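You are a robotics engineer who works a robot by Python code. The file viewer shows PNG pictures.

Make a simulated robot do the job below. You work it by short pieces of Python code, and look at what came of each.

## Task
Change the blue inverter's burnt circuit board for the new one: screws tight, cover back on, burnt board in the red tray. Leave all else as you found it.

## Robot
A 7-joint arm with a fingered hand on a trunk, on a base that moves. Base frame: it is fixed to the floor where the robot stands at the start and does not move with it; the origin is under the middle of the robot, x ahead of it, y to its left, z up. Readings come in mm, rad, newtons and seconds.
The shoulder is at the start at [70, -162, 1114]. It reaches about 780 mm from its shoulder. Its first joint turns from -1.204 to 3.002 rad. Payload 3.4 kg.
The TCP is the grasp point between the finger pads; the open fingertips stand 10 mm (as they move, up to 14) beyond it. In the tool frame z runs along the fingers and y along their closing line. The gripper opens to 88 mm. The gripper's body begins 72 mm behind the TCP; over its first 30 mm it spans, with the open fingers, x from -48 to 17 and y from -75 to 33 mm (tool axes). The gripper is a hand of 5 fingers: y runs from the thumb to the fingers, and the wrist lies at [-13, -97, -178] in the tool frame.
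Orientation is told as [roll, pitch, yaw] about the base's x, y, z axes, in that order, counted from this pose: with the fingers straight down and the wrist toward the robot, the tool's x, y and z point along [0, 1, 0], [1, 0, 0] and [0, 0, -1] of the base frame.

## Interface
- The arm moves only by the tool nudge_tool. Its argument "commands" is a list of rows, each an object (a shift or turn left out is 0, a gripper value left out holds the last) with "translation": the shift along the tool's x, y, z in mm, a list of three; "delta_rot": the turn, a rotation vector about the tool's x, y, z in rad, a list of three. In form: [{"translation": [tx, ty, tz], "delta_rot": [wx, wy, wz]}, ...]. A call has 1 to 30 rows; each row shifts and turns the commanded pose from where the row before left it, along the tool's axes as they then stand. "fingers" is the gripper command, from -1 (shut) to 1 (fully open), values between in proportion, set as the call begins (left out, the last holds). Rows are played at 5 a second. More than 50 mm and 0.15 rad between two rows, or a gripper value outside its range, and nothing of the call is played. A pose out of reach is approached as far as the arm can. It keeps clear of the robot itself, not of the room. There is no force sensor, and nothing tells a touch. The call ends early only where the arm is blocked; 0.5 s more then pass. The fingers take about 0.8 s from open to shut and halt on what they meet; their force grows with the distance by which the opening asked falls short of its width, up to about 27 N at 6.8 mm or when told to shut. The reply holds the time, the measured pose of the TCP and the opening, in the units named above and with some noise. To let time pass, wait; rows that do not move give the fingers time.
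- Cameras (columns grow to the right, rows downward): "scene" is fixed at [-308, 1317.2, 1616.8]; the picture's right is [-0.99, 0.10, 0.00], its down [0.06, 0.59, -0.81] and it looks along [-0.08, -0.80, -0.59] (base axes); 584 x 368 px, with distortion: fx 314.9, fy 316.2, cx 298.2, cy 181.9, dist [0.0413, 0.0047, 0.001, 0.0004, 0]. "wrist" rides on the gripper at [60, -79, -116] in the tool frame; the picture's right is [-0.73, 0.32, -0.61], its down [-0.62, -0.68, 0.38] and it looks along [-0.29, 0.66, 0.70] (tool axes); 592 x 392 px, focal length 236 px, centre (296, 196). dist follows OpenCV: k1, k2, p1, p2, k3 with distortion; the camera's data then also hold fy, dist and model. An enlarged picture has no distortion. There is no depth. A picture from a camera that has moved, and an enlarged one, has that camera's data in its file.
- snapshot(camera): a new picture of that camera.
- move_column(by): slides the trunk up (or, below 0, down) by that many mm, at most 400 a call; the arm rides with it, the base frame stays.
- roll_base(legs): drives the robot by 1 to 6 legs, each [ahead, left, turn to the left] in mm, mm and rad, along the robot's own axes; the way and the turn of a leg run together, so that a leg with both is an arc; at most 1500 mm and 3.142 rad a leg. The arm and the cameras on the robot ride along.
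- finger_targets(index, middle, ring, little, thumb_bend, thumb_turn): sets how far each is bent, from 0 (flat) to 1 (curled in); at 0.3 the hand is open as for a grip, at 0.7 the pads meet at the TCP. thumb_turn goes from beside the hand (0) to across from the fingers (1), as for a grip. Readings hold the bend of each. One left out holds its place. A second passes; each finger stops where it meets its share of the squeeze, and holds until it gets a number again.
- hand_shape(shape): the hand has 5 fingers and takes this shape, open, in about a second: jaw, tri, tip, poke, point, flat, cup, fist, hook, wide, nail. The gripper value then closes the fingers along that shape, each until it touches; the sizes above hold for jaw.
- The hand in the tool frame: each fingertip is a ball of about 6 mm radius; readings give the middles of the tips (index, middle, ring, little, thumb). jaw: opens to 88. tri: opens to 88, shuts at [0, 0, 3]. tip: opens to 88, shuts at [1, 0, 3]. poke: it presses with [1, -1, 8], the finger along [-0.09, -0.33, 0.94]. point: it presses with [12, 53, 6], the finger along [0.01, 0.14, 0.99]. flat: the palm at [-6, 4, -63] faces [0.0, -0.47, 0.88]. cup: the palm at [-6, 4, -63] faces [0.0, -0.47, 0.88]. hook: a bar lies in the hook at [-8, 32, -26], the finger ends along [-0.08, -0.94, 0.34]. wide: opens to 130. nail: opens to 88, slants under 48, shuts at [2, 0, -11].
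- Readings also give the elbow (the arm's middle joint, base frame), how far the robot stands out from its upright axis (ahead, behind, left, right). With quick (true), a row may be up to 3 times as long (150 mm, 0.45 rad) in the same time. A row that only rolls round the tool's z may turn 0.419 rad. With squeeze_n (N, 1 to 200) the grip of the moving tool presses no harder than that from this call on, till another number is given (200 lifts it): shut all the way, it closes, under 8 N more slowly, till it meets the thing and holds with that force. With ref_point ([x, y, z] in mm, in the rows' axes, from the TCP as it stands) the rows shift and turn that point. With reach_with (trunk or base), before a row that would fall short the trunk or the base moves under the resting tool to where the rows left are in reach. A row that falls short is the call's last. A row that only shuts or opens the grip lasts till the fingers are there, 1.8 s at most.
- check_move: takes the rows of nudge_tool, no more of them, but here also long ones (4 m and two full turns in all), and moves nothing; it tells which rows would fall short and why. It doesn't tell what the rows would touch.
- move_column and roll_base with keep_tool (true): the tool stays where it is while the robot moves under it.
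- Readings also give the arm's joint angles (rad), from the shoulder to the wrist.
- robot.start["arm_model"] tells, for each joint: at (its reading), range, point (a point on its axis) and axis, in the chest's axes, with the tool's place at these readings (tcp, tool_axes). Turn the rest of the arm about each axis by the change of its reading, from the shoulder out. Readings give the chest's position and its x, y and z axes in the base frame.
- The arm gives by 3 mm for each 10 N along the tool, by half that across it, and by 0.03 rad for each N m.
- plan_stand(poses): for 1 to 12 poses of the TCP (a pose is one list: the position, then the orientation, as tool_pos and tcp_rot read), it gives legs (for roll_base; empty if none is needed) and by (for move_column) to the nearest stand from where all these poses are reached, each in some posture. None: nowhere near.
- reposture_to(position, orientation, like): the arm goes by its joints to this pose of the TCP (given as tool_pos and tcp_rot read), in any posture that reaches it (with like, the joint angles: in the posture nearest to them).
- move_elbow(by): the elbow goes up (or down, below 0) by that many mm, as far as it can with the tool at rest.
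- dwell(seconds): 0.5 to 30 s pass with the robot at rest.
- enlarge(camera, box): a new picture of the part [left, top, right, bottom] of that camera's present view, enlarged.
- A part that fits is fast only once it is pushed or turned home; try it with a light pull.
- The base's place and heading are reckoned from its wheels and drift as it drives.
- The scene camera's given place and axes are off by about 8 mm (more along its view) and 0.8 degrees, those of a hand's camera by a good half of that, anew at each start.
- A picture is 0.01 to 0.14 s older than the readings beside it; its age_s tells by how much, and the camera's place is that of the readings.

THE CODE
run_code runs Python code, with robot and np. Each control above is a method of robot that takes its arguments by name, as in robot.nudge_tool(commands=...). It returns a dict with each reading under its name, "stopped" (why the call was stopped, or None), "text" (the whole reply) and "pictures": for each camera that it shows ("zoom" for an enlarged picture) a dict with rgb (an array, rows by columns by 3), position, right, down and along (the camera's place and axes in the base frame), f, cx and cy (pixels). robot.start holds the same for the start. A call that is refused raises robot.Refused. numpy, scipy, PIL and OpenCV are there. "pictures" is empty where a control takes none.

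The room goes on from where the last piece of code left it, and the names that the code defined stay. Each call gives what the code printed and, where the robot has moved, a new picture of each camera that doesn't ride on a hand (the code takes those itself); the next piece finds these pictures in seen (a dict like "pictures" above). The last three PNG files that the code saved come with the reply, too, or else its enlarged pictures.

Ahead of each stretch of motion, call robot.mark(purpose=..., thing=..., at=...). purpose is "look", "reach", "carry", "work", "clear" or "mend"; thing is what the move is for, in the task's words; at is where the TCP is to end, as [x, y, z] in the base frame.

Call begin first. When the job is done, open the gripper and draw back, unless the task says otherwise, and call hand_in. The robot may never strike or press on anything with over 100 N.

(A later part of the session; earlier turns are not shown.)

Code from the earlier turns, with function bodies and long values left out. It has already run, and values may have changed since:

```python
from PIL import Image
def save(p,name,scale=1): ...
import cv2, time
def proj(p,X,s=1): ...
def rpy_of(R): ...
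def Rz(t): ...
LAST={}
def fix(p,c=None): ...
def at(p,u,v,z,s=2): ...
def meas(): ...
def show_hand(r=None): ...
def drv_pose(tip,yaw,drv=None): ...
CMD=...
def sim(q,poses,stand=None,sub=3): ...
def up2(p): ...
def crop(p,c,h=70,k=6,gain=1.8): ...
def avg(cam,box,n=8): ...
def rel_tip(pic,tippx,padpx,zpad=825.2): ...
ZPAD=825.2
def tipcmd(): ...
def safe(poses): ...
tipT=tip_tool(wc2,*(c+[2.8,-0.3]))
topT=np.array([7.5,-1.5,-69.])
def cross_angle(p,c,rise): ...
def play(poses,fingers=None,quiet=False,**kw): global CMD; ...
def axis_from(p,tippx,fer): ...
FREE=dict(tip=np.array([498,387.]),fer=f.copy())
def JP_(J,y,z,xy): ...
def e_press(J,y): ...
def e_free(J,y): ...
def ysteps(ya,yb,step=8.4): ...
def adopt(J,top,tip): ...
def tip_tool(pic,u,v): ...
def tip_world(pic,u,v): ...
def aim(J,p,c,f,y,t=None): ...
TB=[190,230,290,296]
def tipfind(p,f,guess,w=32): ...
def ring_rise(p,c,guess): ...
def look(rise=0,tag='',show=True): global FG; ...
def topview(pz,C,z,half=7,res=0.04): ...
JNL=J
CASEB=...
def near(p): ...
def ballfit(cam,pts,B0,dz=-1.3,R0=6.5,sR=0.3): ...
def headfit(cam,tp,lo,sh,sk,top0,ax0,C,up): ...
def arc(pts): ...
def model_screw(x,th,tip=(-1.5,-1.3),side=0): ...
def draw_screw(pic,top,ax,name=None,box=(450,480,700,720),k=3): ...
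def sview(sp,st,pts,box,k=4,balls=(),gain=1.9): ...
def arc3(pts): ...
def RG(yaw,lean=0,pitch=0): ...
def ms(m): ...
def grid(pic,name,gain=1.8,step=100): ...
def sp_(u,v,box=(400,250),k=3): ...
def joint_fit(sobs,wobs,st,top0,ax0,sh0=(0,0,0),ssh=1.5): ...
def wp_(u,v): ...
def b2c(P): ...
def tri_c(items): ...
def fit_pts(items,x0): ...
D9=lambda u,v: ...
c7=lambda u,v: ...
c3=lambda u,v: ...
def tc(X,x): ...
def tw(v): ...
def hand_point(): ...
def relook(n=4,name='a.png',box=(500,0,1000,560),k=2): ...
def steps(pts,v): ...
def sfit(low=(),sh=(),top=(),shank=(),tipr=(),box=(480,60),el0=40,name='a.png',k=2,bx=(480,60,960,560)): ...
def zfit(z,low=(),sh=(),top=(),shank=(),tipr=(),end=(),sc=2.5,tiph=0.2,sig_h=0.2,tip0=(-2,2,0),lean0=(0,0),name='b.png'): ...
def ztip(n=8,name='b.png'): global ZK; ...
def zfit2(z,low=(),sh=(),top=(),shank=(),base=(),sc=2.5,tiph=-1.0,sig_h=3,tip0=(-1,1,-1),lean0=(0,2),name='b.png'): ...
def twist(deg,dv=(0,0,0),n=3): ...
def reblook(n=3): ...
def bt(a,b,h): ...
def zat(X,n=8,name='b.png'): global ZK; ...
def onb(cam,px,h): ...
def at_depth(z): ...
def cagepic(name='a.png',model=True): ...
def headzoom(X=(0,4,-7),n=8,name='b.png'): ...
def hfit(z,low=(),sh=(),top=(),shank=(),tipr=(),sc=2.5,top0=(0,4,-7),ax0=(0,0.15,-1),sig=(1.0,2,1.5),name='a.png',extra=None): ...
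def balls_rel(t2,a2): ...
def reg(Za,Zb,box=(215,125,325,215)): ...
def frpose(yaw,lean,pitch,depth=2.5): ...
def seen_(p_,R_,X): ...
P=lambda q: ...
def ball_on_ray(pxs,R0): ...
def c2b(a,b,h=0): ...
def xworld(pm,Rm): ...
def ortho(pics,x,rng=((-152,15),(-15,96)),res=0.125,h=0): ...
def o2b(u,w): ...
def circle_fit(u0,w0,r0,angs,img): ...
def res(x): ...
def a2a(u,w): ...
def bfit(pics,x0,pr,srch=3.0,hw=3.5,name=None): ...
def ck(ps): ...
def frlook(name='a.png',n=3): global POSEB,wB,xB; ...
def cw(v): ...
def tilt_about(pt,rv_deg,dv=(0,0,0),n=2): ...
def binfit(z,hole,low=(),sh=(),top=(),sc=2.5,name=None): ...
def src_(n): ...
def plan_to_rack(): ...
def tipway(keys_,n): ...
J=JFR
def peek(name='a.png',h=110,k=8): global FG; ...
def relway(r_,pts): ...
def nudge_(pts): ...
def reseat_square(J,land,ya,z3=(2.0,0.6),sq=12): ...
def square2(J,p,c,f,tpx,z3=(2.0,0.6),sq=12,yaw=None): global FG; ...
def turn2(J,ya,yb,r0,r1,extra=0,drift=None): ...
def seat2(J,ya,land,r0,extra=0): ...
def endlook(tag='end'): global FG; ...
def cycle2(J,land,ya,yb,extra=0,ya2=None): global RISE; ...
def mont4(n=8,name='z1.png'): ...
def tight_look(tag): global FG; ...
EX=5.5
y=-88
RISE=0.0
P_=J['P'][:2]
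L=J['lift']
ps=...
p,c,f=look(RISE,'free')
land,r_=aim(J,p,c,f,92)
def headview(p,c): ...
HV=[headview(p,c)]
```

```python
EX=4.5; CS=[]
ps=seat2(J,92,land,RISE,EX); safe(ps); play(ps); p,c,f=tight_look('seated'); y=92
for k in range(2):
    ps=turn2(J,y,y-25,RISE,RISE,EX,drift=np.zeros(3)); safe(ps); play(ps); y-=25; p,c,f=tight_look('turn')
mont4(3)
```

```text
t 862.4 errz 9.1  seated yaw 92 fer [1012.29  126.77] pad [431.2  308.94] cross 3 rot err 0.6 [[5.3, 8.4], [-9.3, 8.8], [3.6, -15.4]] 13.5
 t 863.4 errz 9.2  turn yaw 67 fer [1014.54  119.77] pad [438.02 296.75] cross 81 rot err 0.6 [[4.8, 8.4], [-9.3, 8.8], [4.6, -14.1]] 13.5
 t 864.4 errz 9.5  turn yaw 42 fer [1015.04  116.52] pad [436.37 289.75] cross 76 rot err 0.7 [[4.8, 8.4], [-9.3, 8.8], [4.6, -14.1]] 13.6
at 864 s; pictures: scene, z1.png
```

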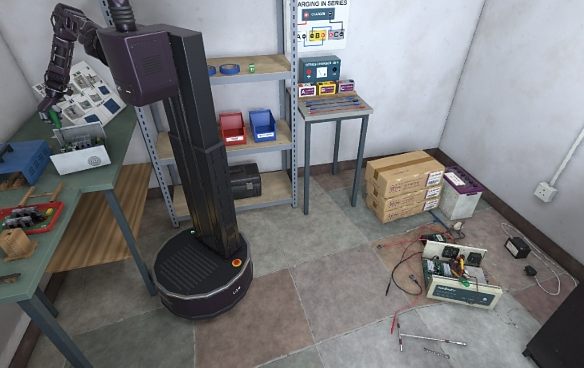

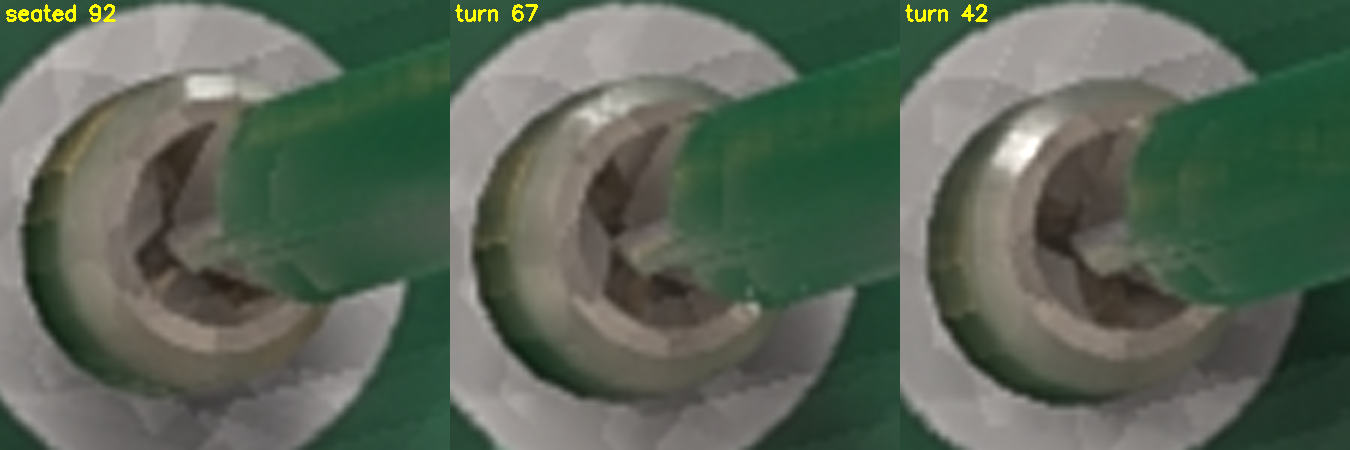

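```python
import inspect
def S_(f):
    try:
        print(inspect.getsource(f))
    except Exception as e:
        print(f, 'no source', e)
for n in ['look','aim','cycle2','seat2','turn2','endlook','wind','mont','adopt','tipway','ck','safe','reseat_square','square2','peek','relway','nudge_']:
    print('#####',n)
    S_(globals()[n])
```

```text
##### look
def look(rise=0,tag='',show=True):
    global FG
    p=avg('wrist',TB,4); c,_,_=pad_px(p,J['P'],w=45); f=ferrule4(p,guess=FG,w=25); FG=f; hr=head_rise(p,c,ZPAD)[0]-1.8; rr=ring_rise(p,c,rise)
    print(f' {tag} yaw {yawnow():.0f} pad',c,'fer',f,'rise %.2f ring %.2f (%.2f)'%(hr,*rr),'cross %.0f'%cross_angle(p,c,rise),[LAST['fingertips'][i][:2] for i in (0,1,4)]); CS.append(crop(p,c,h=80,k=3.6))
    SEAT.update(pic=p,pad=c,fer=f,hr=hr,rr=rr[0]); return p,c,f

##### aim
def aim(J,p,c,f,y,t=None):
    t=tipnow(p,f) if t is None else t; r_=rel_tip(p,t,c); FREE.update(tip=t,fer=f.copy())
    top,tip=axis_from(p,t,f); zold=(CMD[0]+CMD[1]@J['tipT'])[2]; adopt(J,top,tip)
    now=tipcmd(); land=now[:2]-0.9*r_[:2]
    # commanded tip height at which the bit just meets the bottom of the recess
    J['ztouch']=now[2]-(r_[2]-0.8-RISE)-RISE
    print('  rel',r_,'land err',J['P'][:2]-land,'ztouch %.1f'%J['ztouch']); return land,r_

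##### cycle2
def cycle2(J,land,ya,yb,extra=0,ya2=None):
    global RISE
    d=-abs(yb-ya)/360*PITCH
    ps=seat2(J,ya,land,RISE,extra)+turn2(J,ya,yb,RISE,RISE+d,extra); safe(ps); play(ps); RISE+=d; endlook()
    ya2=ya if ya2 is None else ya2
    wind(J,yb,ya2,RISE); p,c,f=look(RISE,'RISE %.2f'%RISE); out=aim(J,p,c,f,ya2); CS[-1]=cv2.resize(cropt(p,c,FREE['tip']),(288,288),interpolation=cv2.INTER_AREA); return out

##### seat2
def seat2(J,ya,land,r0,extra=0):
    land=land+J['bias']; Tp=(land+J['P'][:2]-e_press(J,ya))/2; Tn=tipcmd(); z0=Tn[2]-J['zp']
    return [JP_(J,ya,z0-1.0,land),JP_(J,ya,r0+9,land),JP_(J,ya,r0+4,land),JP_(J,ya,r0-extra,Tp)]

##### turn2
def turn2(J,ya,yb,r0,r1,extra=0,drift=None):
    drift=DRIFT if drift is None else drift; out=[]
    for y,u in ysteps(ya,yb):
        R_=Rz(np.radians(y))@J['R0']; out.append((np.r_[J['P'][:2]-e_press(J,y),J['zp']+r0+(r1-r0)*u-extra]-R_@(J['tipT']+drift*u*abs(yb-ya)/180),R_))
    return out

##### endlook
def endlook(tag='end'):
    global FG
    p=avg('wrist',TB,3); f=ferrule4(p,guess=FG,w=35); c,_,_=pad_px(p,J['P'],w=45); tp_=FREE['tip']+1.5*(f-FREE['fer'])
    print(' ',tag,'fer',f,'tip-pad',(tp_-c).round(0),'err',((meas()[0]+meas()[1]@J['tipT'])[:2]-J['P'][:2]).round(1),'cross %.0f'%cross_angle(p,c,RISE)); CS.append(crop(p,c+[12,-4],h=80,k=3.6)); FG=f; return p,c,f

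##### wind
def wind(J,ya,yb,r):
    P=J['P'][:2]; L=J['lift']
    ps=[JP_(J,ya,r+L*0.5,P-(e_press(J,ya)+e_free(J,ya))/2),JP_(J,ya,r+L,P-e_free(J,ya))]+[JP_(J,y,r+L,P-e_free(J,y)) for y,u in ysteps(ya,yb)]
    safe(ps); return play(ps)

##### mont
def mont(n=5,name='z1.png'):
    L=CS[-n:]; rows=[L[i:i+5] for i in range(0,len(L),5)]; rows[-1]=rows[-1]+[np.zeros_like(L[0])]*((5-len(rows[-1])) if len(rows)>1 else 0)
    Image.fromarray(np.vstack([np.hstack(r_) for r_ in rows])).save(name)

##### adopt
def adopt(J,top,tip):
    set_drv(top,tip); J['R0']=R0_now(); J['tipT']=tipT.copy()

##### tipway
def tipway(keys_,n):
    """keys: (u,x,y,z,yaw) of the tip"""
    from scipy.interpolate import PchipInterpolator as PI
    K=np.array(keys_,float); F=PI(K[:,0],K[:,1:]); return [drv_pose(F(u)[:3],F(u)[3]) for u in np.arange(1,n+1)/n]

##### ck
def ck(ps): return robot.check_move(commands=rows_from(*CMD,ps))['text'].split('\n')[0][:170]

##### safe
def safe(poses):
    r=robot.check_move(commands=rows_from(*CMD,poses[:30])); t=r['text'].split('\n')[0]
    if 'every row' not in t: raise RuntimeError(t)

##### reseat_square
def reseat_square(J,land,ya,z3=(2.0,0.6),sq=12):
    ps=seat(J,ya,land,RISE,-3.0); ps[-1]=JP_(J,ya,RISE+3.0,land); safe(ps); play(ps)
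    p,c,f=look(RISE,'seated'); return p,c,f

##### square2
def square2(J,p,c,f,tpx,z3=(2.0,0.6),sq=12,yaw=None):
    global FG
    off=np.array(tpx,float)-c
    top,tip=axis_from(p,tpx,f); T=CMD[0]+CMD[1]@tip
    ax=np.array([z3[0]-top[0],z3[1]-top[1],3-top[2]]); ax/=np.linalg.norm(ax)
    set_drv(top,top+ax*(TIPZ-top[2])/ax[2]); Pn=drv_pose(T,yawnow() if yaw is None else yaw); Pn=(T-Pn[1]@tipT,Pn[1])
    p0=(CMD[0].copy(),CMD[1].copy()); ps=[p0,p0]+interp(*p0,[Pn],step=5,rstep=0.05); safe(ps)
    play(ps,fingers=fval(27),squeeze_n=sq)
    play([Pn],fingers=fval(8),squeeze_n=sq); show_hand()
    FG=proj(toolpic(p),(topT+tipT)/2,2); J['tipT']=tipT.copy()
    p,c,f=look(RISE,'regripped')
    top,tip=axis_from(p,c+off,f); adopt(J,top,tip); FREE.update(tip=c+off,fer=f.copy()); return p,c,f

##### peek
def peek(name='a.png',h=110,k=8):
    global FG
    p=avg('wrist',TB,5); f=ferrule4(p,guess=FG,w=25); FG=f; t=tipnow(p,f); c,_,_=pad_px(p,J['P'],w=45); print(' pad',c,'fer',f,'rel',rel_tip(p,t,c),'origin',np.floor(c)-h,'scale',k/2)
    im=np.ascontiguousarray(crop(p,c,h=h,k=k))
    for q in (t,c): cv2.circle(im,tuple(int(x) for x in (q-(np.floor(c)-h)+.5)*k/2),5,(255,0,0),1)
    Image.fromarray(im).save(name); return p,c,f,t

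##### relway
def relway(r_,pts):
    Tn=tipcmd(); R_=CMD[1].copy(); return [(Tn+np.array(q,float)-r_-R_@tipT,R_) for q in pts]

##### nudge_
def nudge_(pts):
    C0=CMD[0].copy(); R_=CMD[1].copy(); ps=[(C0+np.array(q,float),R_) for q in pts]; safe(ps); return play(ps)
at 864 s; pictures: none, as the robot has not moved
```

```python
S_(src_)
import io,contextlib
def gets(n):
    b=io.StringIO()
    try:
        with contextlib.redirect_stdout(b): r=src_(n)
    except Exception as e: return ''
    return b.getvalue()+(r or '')
L_=[n for n in range(150,400) if 'square2(' in gets(n)]
print(L_)
for n in L_[-4:-1]:
    print('#####',n); print(gets(n))
CS=[]; p,c,f=look(0,'now'); save(p,'a.png',2); print(tipcmd(),LAST['joint angles'])
```

```text
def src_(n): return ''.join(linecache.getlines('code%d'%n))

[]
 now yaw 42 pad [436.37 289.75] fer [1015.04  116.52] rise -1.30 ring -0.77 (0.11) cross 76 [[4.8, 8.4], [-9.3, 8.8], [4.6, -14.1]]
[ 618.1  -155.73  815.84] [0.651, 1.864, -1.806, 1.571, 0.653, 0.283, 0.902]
at 864 s; pictures: a.png
```

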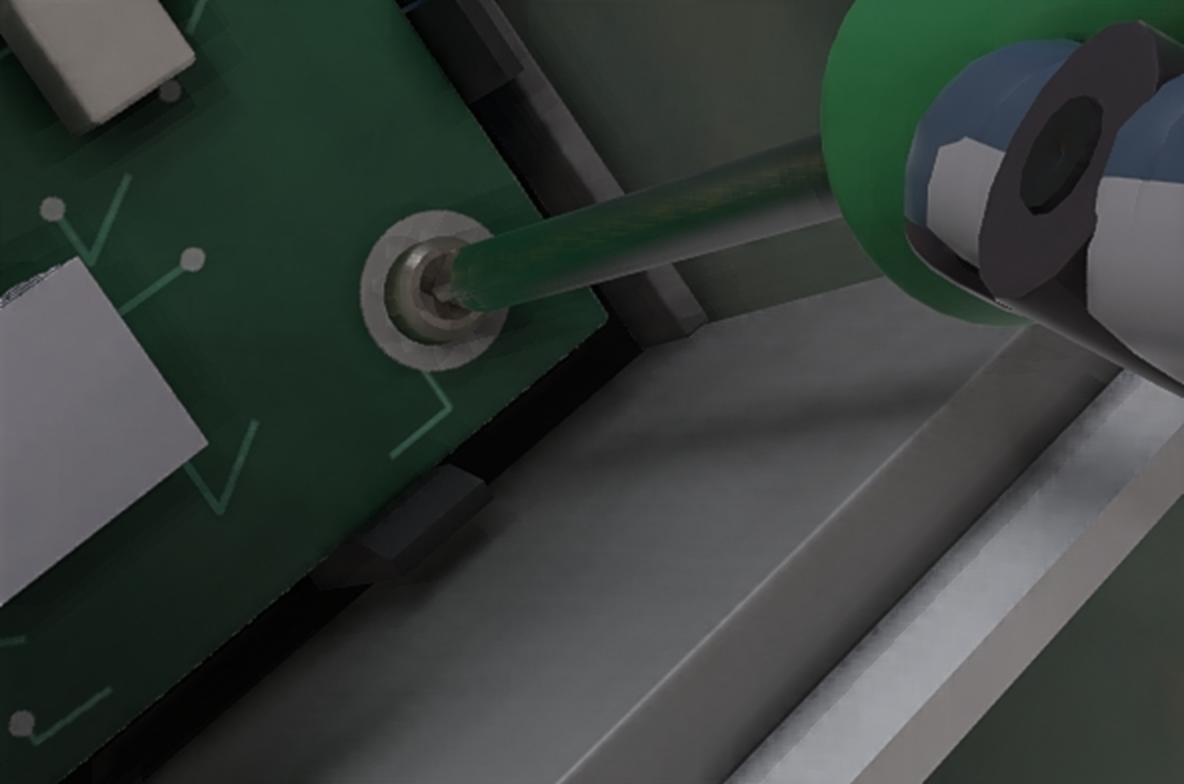

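```python
Tn=tipcmd()
robot.mark(purpose='mend',thing='green screwdriver',at=[float(x) for x in CMD[0]+[0,0,7.5]])
nudge_([(0.0,0.2,4),(0.0,0.4,7.5)])
CS=[]; p,c,f=look(0,'eased')
C=at(p,*c,ZPAD); tpx=np.array(proj(fix(p),np.r_[C[:2],ZPAD+1.0],2)); print('tip px',tpx)
top,tip=axis_from(p,tpx,f)
im=np.ascontiguousarray(crop(p,c,h=110,k=8)); cv2.circle(im,tuple(int(x) for x in (tpx-(np.floor(c)-110)+.5)*4),5,(255,0,0),1); Image.fromarray(im).save('a.png')
print(tipcmd(),meas()[0]+meas()[1]@tip); show_hand()
```

```text
t 865.0 errz 2.3 eased yaw 42 pad [437.03 284.97] fer [1013.04  114.27] rise -1.35 ring -0.83 (0.11) cross 74 [[4.8, 8.4], [-8.9, 7.8], [4.6, -14.1]]
tip px [441.57 283.42]
tip [  2.03   9.64 118.5 ] top [ -5.58  -6.73 -70.64] z3 [-2.61 -0.35] t 180.3
[ 618.1  -155.33  823.34] [ 623.29 -153.27  825.57]
 bend [0.68, 0.7, 0.7, 0.7, 0.61, 0.99] tips [[4.8, 8.4, 3.0], [-8.9, 7.8, 1.7], [-23.1, 4.7, 0.2], [-35.1, 7.6, -10.4], [4.6, -14.1, 1.9]] w 13.1
at 865 s; pictures: scene, a.png
```

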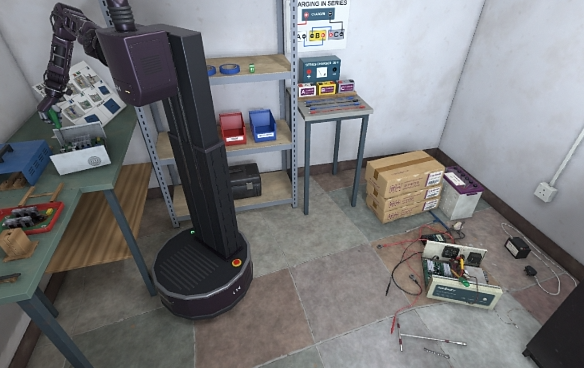

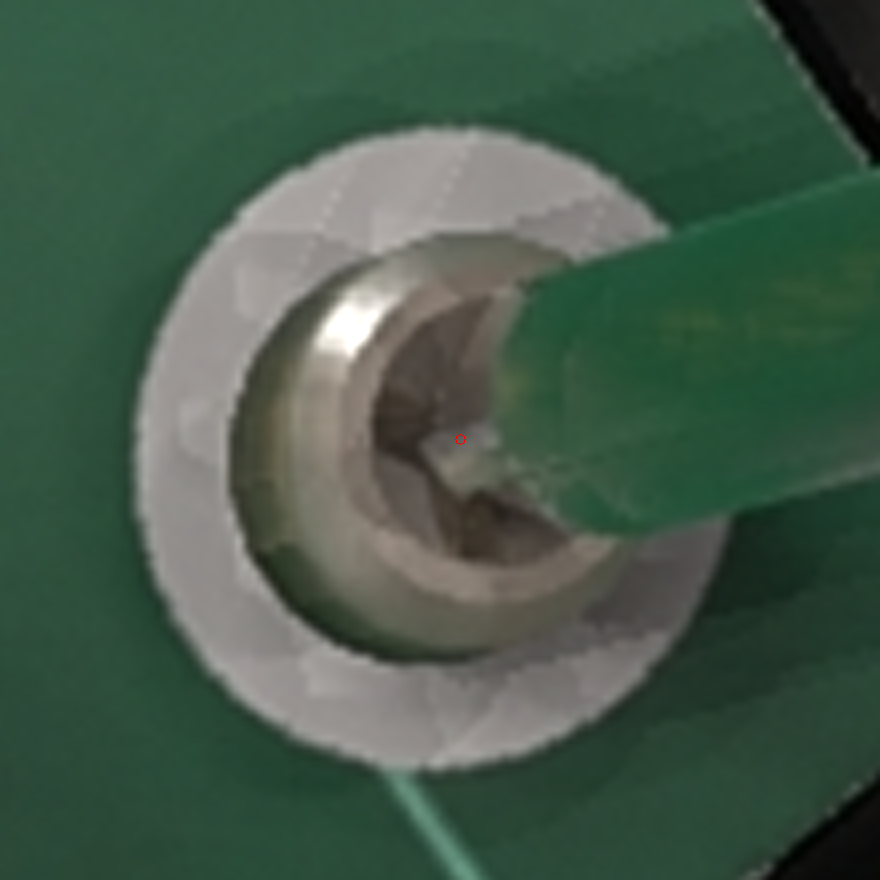

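```python
p,c,f=square2(J,p,c,f,(439,284),z3=(1.8,0.3),yaw=42); Image.fromarray(crop(p,c,h=110,k=8)).save('a.png'); print(tipcmd(),J['P'][:2]-e_press(J,42))
```

```text
tip [  2.2    9.47 118.5 ] top [ -5.74  -6.56 -70.66] z3 [-2.65 -0.32] t 180.3
 t 866.9 errz 1.7 t 867.8 errz 1.7 bend [0.62, 0.66, 0.69, 0.69, 0.59, 1.0] tips [[5.0, 13.1, 3.9], [-9.7, 11.2, 1.7], [-23.4, 7.6, -0.4], [-36.1, 9.2, -9.7], [1.0, -18.3, 2.0]] w 19.0
 regripped yaw 42 pad [326.88 197.41] fer [942.63  53.53] rise -1.20 ring -0.72 (0.09) cross 79 [[5.0, 13.1], [-9.7, 11.2], [1.0, -18.3]]
tip [ 14.66  10.34 118.5 ] top [ -6.41  -6.   -69.62] z3 [1.72 0.31] t 179.2
[ 618.6  -153.87  823.17] [ 618.1  -155.73]
at 868 s; pictures: scene, a.png
```

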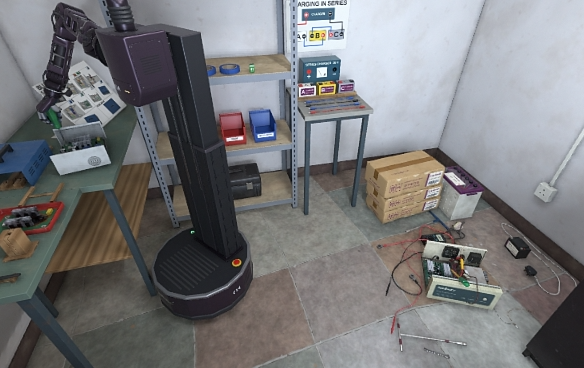

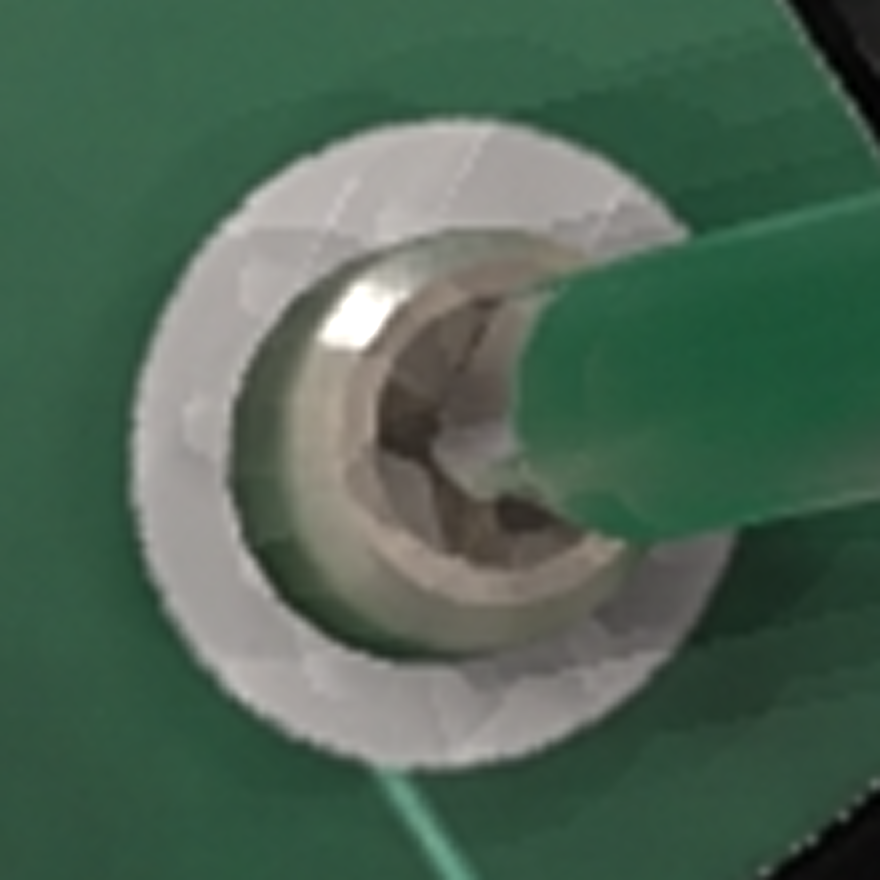

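```python
JFR=J
JNL['P']=np.array([464.4,-133.3,829.3])
Ta=tipcmd(); Tb=np.r_[JNL['P'][:2]-e_free(JNL,236),842.5]
print(Ta,Tb)
def trans(Ta,Tb,ya,yb,n,zs,h0,h1,y0=0.1):
    ps=[]
    for k in range(1,n+1):
        u=k/n; h=np.clip((u-h0)/(h1-h0),0,1); h=h*h*(3-2*h); z=np.interp(u,[q[0] for q in zs],[q[1] for q in zs])
        v=np.clip((u-y0)/(1-y0),0,1); ps.append(drv_pose(np.r_[(Ta+(Tb-Ta)*h)[:2],z],ya+(yb-ya)*v))
    return ps
n=27
ps=trans(Ta,Tb,42,236,n,[(0,Ta[2]),(1/n,831),(2/n,842),(3/n,860),(4/n,877),(5/n,887),(6/n,890),(13/n,890),(16/n,880),(21/n,858),(1,Tb[2])],3/n,16/n,2/n)
print(np.round([np.r_[q[0]+q[1]@tipT,np.degrees(rpy_of(q[1])[2])] for q in ps]))
print(np.round(ps[0][0]-CMD[0],1)); print(ck(ps))
Q,E=sim(LAST['joint angles'],ps); print(np.round(Q[::3],2))
print(CASEB)
```

```text
[ 618.6  -153.87  823.17] [ 461.4 -132.3  842.5]
[[ 619. -154.  831.   42.]
 [ 619. -154.  842.   42.]
 [ 619. -154.  860.   49.]
 [ 616. -154.  877.   57.]
 [ 609. -152.  887.   65.]
 [ 597. -151.  890.   73.]
 [ 583. -149.  890.   81.]
 [ 567. -147.  890.   88.]
 [ 549. -144.  890.   96.]
 [ 531. -142.  890.  104.]
 [ 513. -139.  890.  112.]
 [ 497. -137.  890.  119.]
 [ 483. -135.  890.  127.]
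 [ 471. -134.  887.  135.]
 [ 464. -133.  883.  143.]
 [ 461. -132.  880.  150.]
 [ 461. -132.  876.  158.]
 [ 461. -132.  871.  166.]
 [ 461. -132.  867.  174.]
 [ 461. -132.  862. -179.]
 [ 461. -132.  858. -171.]
 [ 461. -132.  855. -163.]
 [ 461. -132.  853. -155.]
 [ 461. -132.  850. -148.]
 [ 461. -132.  848. -140.]
 [ 461. -132.  845. -132.]
 [ 461. -132.  842. -124.]]
[-1.3  0.3  7.8]
every row is in reach
[[ 0.66  1.9  -1.77  1.65  0.65  0.15  0.87]
 [ 0.37  1.99 -1.54  1.63  0.45  0.41  0.93]
 [ 0.34  2.03 -1.55  1.63  0.26  0.65  0.75]
 [ 0.35  2.07 -1.58  1.73  0.08  0.75  0.52]
 [ 0.3   2.1  -1.56  1.85 -0.13  0.79  0.33]
 [ 0.21  2.07 -1.46  1.9  -0.38  0.82  0.21]
 [ 0.11  2.02 -1.31  1.9  -0.67  0.86  0.14]
 [ 0.01  1.98 -1.17  1.95 -0.98  0.89  0.1 ]
 [-0.08  1.95 -1.06  2.04 -1.3   0.93  0.07]]
{'panel': ((-157, 99.5, 800), (23, 108, 893)), 'panelo': ((-164, 107, 800), (29, 116, 901)), 'lpanel': ((-164, -160, 800), (29, -143, 902)), 'hs1': ((-104, 2, 825), (-34, 22, 861)), 'hs2': ((-104, 55, 825), (-34, 76, 861)), 'conn': ((-31, 26, 825), (-9, 37, 838)), 'relay1': ((-99, -63, 810), (-72.5, -37, 853.5)), 'relay2': ((-144.5, -63, 810), (-118, -37, 853.5)), 'cap1': ((-12, -60, 810), (10, -38, 868)), 'cap2': ((-52, -60, 810), (-30, -38, 868)), 'trafo': ((-55, -140, 810), (8, -78, 880)), 'board': ((-150, -12, 800), (12, 94, 825.2)), 'yel': ((-138.5, 62, 825), (-126.5, 88, 841)), 'tabL': ((-27, -17, 810), (-13, -12.5, 832)), 'tabL2': ((-129, -18, 810), (-117, -13.5, 831)), 'tabR': ((-20, 94, 810), (-7, 99, 832)), 'tabF': ((12.5, 12, 810), (17, 25, 832)), 'tabF2': ((12.5, 56, 810), (17, 70, 832)), 'tabN': ((-154, 10, 810), (-150, 23, 831)), 'scap': ((-125, 28.5, 825), (-116.8, 49, 835.5)), 'sock2': ((-145, -66, 810), (-118, -31, 826)), 'wallN': ((-161, -150, 800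), (-157, 99, 825.5))}
at 868 s; pictures: scene
```

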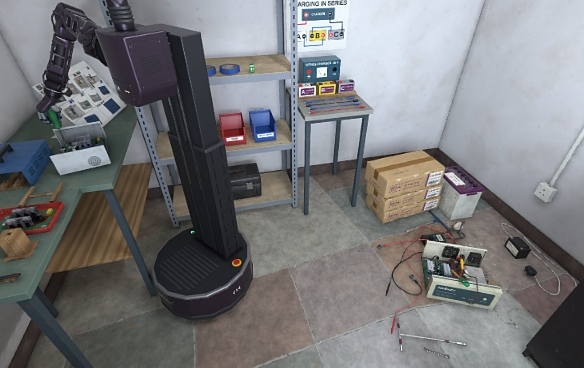

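```python
Tb[2]=848.0
ps=trans(Ta,Tb,42,236,n,[(0,Ta[2]),(1/n,831),(2/n,842),(3/n,860),(4/n,877),(5/n,887),(6/n,890),(13/n,890),(16/n,881),(21/n,862),(1,Tb[2])],3/n,16/n,2/n)
safe(ps)
robot.mark(purpose='reach',thing='near left screw',at=[float(x) for x in ps[-1][0]])
play(ps); J=JNL; adopt(J,topT,tipT); RISE=3.2; YA,YB=236,56; CS=[]
print(LAST['joint angles']); show_hand()
p,c,f,t=peek(); save(p,'b.png',2); print(ring_rise(p,c,3.2),'cross',cross_angle(p,c,3.2), 'tip meas',meas()[0]+meas()[1]@tipT)
```

```text
t 873.7 errz -2.7[-0.119, 1.963, -1.025, 2.124, -1.541, 0.932, 0.051]
 bend [0.65, 0.67, 0.7, 0.7, 0.61, 1.0] tips [[5.0, 9.9, 4.3], [-9.5, 9.7, 2.0], [-22.4, 5.0, -0.2], [-36.2, 6.7, -9.8], [0.1, -16.4, 2.4]] w 12.2
 tip [365.72 264.06] margin 0.15 pad [196.03 228.89] fer [949.88  77.28] rel [-7.56  4.5  20.65] origin [ 86. 118.] scale 4.0
(np.float64(4.238815319291007), np.float64(0.22080171478486815)) cross 38.94027452138278 tip meas [ 463.5  -134.56  845.27]
at 874 s; pictures: scene, a.png, b.png
```

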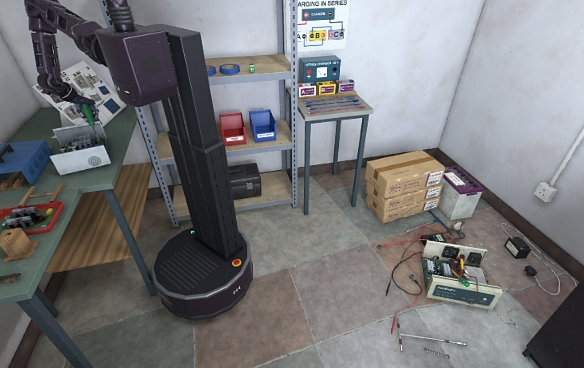

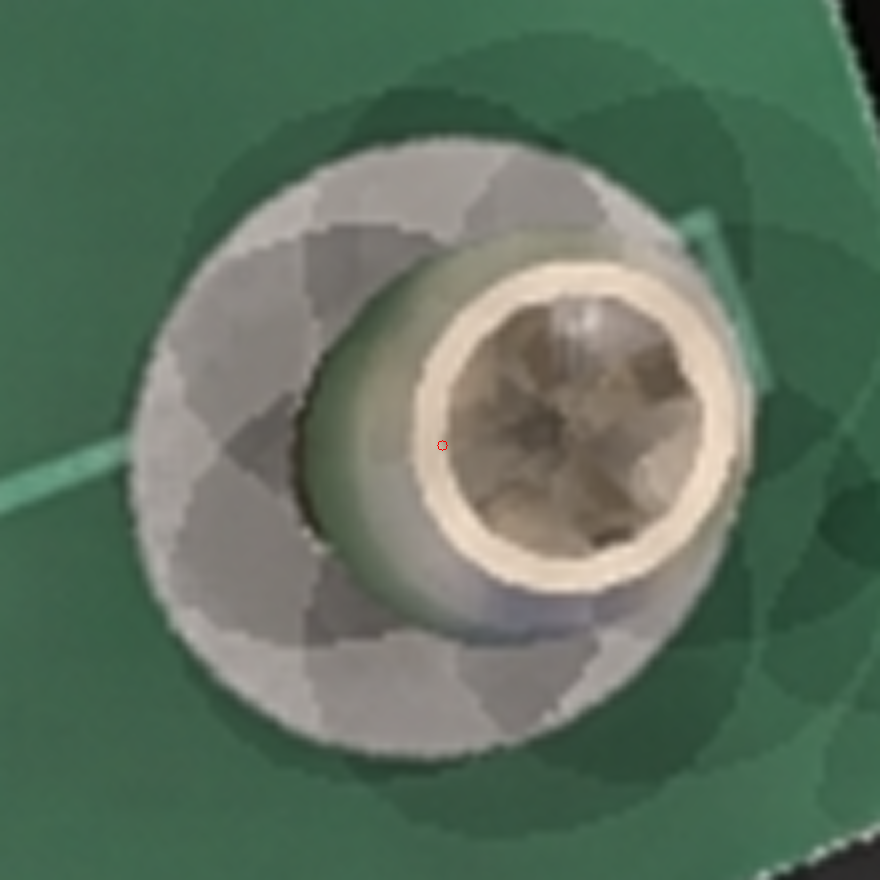

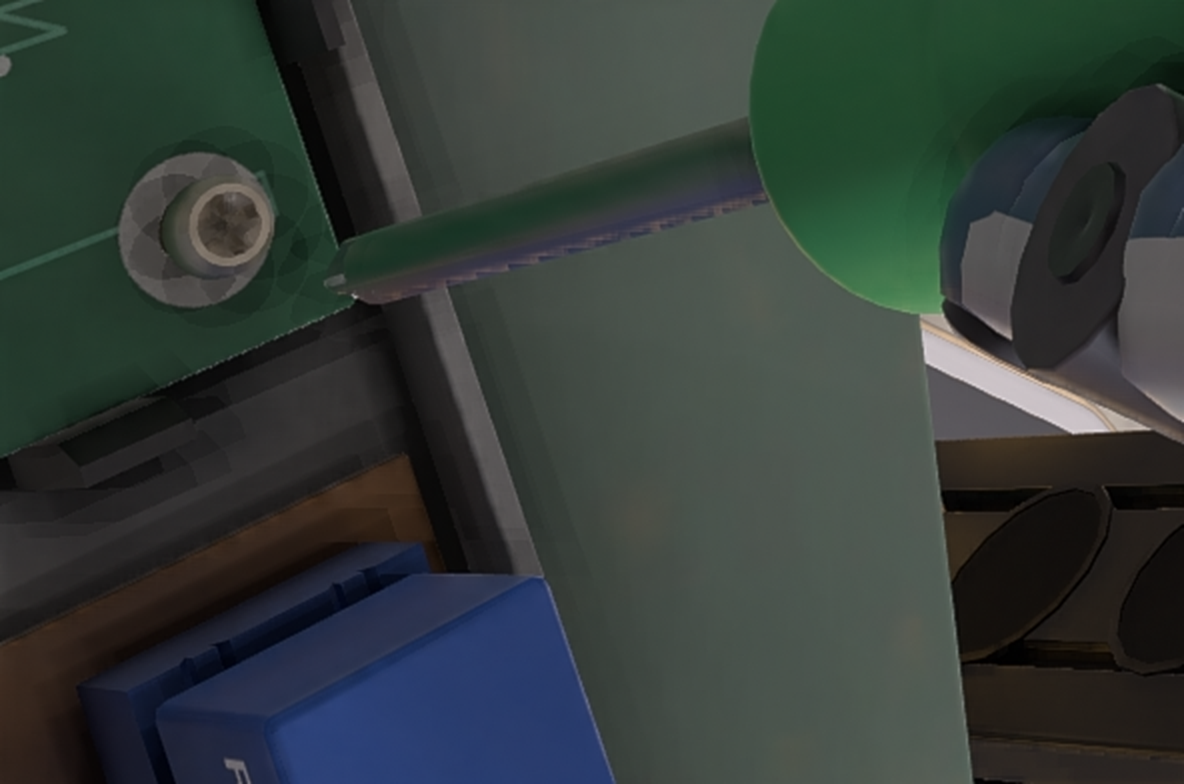

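```python
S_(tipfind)
def tipzoom(p,t,name='a.png',h=50,k=16):
    t=np.array(t,float); im=np.ascontiguousarray(crop(p,t,h=h,k=k,gain=2.0)); cv2.circle(im,tuple(int(x) for x in (t-(np.floor(t)-h)+.5)*k/2),5,(255,0,0),1); Image.fromarray(im).save(name); print('origin',np.floor(t)-h,'scale',k/2)
tipzoom(p,(326,284))
```

```text
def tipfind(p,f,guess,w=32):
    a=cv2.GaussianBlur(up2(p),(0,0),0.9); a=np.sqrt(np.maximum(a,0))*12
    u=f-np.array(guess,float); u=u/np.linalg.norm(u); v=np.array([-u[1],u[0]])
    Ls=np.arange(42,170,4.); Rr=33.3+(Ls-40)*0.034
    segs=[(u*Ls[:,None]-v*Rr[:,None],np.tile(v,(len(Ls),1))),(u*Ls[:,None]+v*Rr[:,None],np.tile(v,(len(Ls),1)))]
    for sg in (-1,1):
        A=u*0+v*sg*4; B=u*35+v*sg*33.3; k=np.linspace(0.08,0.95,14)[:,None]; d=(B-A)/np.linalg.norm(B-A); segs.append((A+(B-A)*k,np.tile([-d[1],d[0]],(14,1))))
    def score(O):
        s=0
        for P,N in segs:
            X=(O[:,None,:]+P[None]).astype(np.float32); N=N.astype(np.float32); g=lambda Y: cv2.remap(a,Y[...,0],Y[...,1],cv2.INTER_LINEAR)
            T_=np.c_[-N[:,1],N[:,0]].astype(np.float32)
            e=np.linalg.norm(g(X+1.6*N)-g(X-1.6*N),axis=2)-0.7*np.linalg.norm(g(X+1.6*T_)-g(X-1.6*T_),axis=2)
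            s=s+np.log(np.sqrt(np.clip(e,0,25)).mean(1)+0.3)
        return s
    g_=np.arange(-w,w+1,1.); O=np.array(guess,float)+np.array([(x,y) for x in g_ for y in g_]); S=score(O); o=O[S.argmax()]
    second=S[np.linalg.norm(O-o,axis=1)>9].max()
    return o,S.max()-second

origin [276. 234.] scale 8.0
at 874 s; pictures: a.png
```

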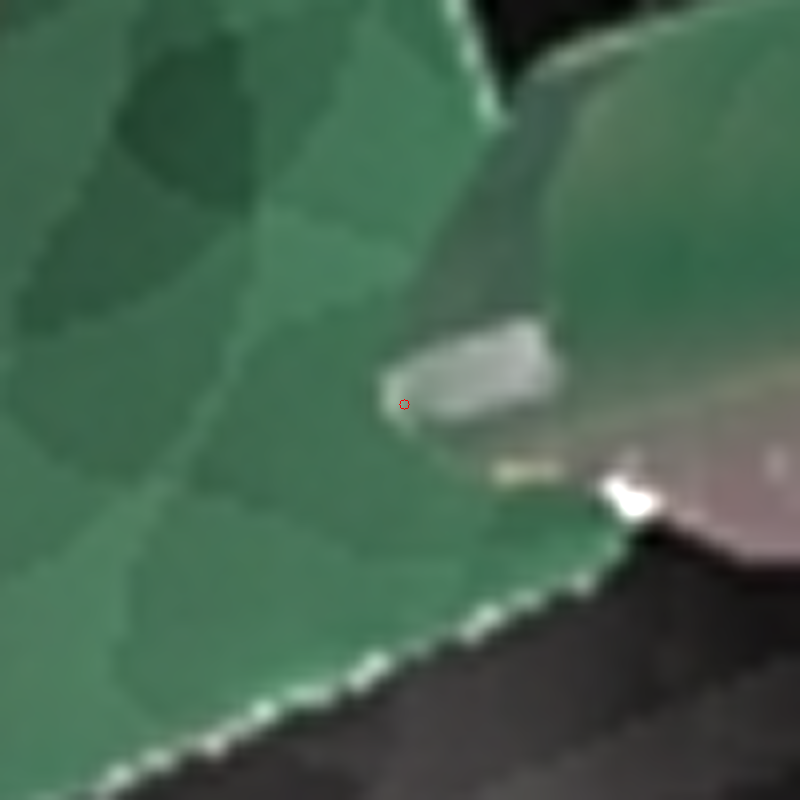

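```python
t=np.array([325,282.]); land,r_=aim(J,p,c,f,YA,t=t); print(tipcmd(),land,'pad world',at(p,*c,ZPAD))
# camera axes in the world here
fp=fix(p); print('right',np.round(fp['right'],2),'down',np.round(fp['down'],2))
print('FR bias in hand frame',Rz(np.radians(-92))[:2,:2]@np.array([-1.7,-0.8]),'->world at 236',Rz(np.radians(236-92))[:2,:2]@np.array([-1.7,-0.8]))
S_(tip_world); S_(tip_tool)
```

```text
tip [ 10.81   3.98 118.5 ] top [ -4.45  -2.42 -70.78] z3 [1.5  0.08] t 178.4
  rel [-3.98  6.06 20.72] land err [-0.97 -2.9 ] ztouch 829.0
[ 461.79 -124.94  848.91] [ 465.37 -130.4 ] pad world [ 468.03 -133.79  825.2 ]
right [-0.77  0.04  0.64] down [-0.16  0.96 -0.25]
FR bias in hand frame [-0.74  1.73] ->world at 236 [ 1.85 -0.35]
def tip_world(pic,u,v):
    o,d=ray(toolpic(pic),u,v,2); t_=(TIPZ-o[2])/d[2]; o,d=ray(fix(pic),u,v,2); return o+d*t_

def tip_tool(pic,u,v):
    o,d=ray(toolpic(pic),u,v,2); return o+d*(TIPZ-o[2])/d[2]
at 874 s; pictures: none, as the robot has not moved
```

```python
robot.mark(purpose='work',thing='near left screw',at=[float(x) for x in JP_(J,YB,RISE,J['P'][:2]-[4,-1])[0]])
ps=relway(r_,[(-1.5,2.5,17),(0.5,-0.4,13),(0.8,-0.4,10.0)]); safe(ps); play(ps)
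p,c,f,t=peek(); print(tipcmd())
```

```text
t 874.6 errz -3.3 tip [287.62 295.75] margin 0.31 pad [289.19 290.89] fer [939.63 101.78] rel [3.93 1.03 9.66] origin [179. 180.] scale 4.0
[ 466.56 -131.41  838.19]
at 875 s; pictures: scene, a.png
```

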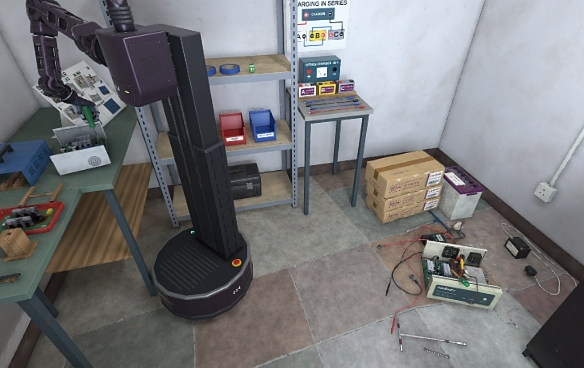

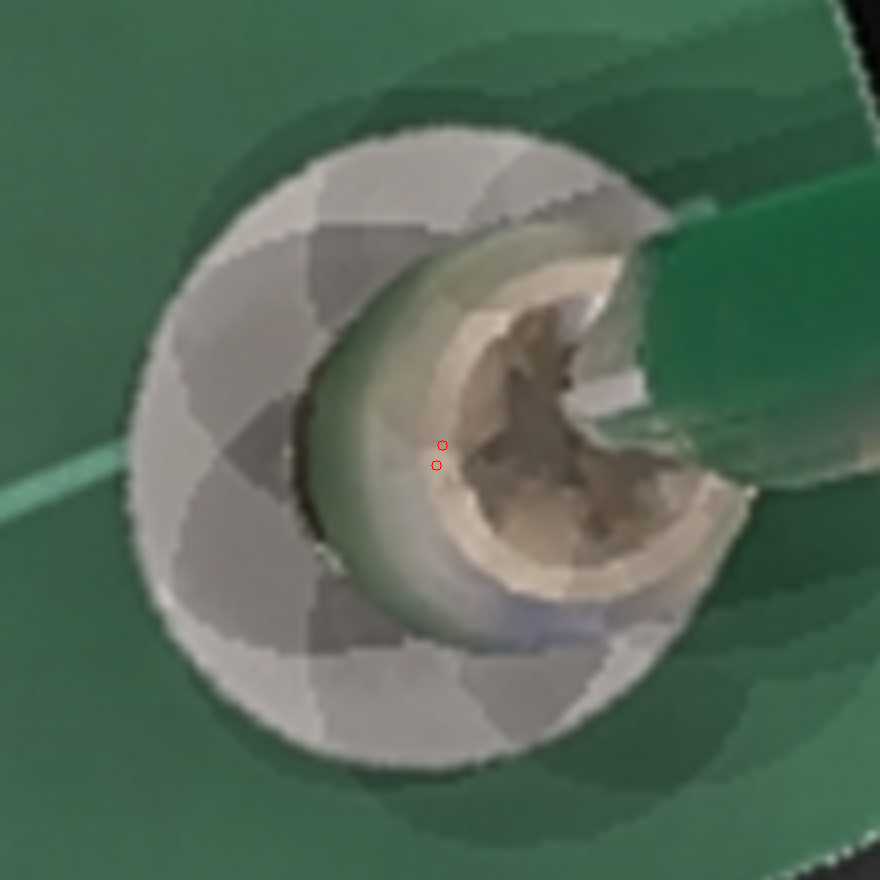

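```python
t=np.array([320.5,280.8]); print(rel_tip(p,t,c))
im=np.clip(up2(p)*1.5,0,255).astype(np.uint8).copy()
for q,col in (((939.63,101.78),(255,0,0)),((949.88,77.28),(255,255,0))):
    th=np.radians(np.arange(90,220,3.)); 
    for x,y in np.array(q)+np.c_[np.cos(th),np.sin(th)]*[195,195/0.93]: cv2.circle(im,(int(x),int(y)),1,col,-1)
Image.fromarray(im).save('a.png')
```

```text
[ 1.09 -0.23  9.6 ]
at 875 s; pictures: a.png
```

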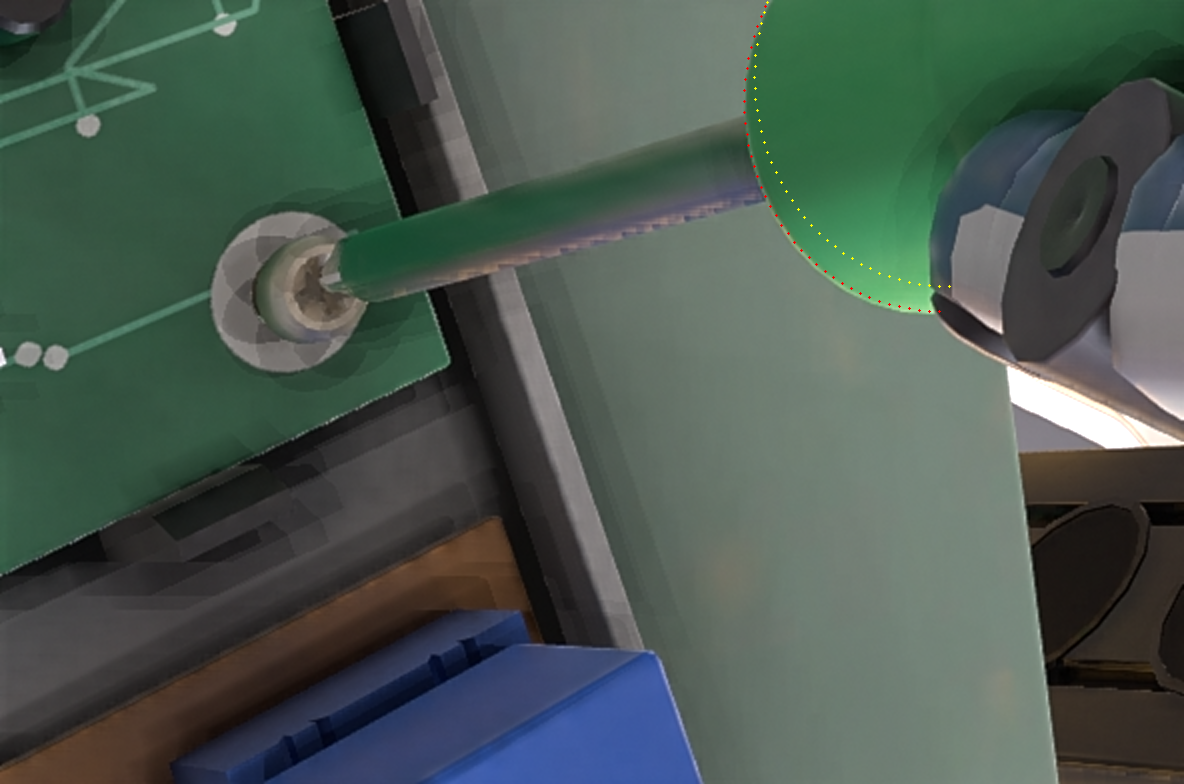

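```python
land,r_=aim(J,p,c,f,YA,t=t); print(tipcmd())
nudge_([(0,0,-3),(-0.2,0,-5.5),(-0.3,0,-7.5)])
p,c,f=look(RISE,'touch'); Image.fromarray(crop(p,c,h=110,k=8)).save('a.png'); print(tipcmd())
```

```text
tip [ 11.2    3.85 118.5 ] top [ -5.19  -5.8  -70.55] z3 [ 1.19 -2.05] t 177.7
  rel [ 1.09 -0.23  9.6 ] land err [-1.57 -2.  ] ztouch 829.4
[ 466.96 -131.51  838.16]
 t 875.5 errz -1.3 touch yaw -124 pad [311.15 293.37] fer [947.13 114.03] rise 2.30 ring 4.14 (0.25) cross 27 [[5.0, 9.9], [-9.5, 9.7], [-0.3, -16.2]]
[ 466.66 -131.51  830.66]
at 875 s; pictures: scene, a.png
```

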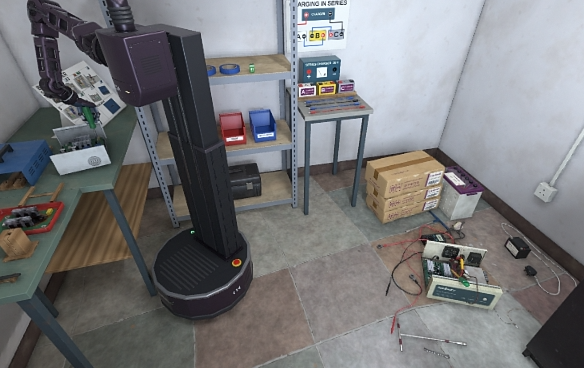

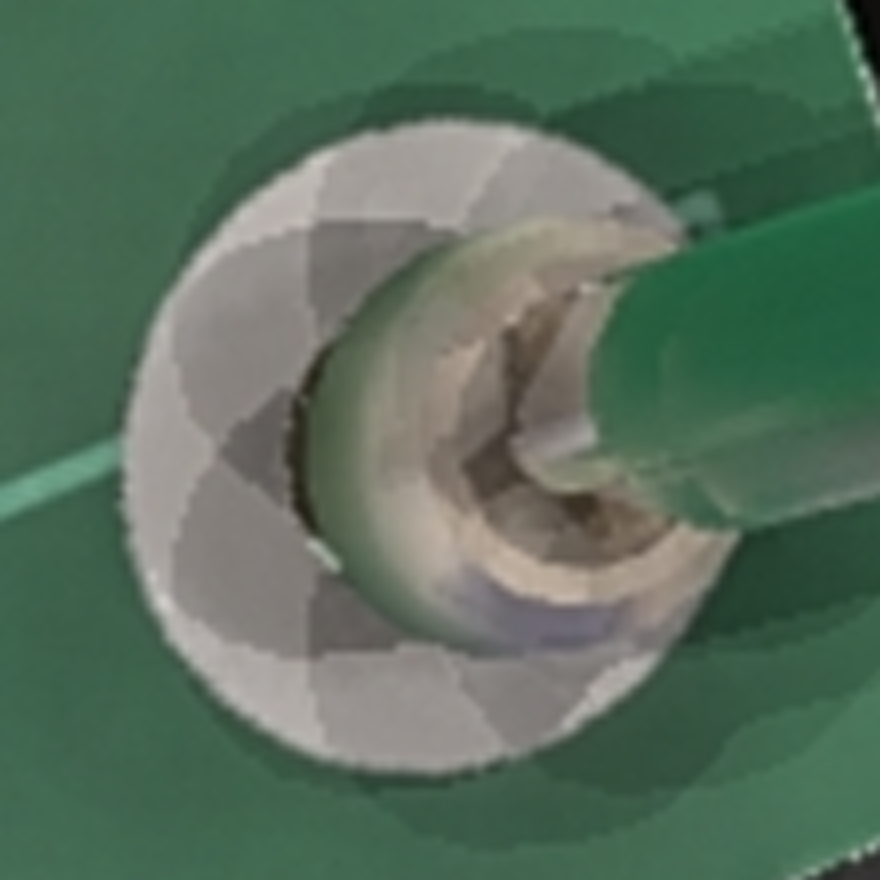

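```python
print('err',meas()[0]-CMD[0],'free tip rel',rel_tip(p,FREE['tip'],c))
J['P']=np.array([466.0,-133.3,829.3]); J['zp']=821.4; J['lift']=15.5
J['ey']=np.array([56,100,146,191,236.]); J['ep']=np.array([[4.5,-1.5],[4.0,-1.2],[3.0,-1.2],[1.7,-2.0],[0.3,-2.9]]); J['ef']=np.array([[3.5,-2.3],[3.3,-2],[2.8,-2],[1.6,-2.4],[0.3,-3.2]])
def mid(tag='mid'):
    p,c,f=look(RISE,tag); d=rel_tip(p,FREE['tip'],c); print('   free tip - pad',d,'err',meas()[0]-CMD[0],'pad world',at(p,*c,ZPAD)[:2]); return p,c,f,d
CS=[]
ps=[JP_(J,236,RISE+3,J['P'][:2]-e_press(J,236)),JP_(J,236,RISE,J['P'][:2]-e_press(J,236))]+turn2(J,236,176,RISE,RISE-0.13,drift=np.zeros(3)); safe(ps); play(ps)
p,c,f,d=mid(); Image.fromarray(crop(p,c,h=110,k=8)).save('a.png')
```

```text
err [ 0.34 -3.64 -1.26] free tip rel [ 1.26 -0.73  5.04]
 t 877.9 errz 3.4 mid yaw 176 pad [323.44 295.51] fer [963.38 109.53] rise 2.50 ring 4.06 (0.17) cross 54 [[4.9, 8.9], [-10.6, 9.9], [-0.3, -16.2]]
   free tip - pad [-0.11 -1.73  2.74] err [ 1.36 -4.81  3.36] pad world [ 467.28 -134.34]
at 878 s; pictures: scene, a.png
```

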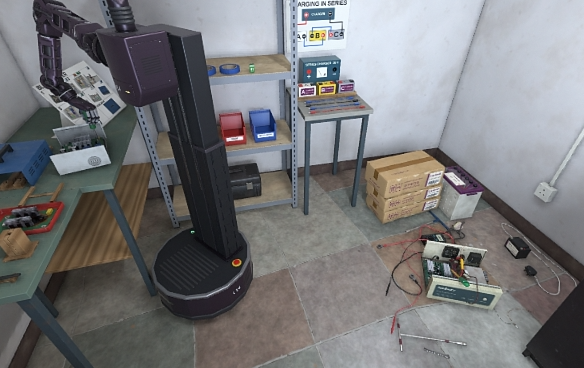

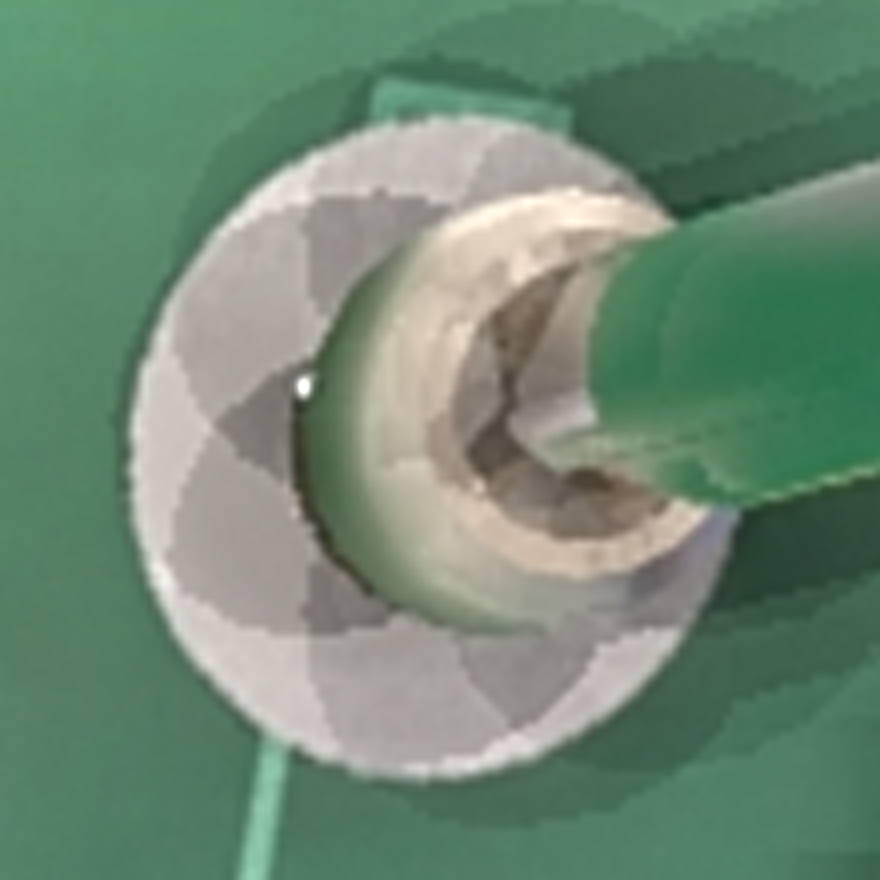

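```python
J['P']=np.array([466.8,-133.8,829.3]); J['ey']=np.array([56,116,176,236.]); J['ep']=np.array([[4.2,-2.8],[3.2,-3.6],[1.9,-3.9],[1.0,-3.7]]); J['ef']=np.array([[3.5,-2.3],[3,-2.3],[2,-2.5],[1.0,-3.2]])
ps=turn2(J,176,116,RISE-0.13,RISE-0.27,drift=np.zeros(3)); safe(ps); play(ps)
p,c,f,d=mid(); Image.fromarray(crop(p,c,h=110,k=8)).save('a.png')
```

```text
t 879.9 errz 5.1 mid yaw 116 pad [323.7  298.75] fer [958.38 112.03] rise 1.70 ring 3.11 (0.33) cross 80 [[4.9, 8.9], [-10.6, 9.9], [0.8, -16.0]]
   free tip - pad [-1.87 -0.97  3.36] err [-0.17 -3.78  5.1 ] pad world [ 467.63 -132.16]
at 880 s; pictures: scene, a.png
```

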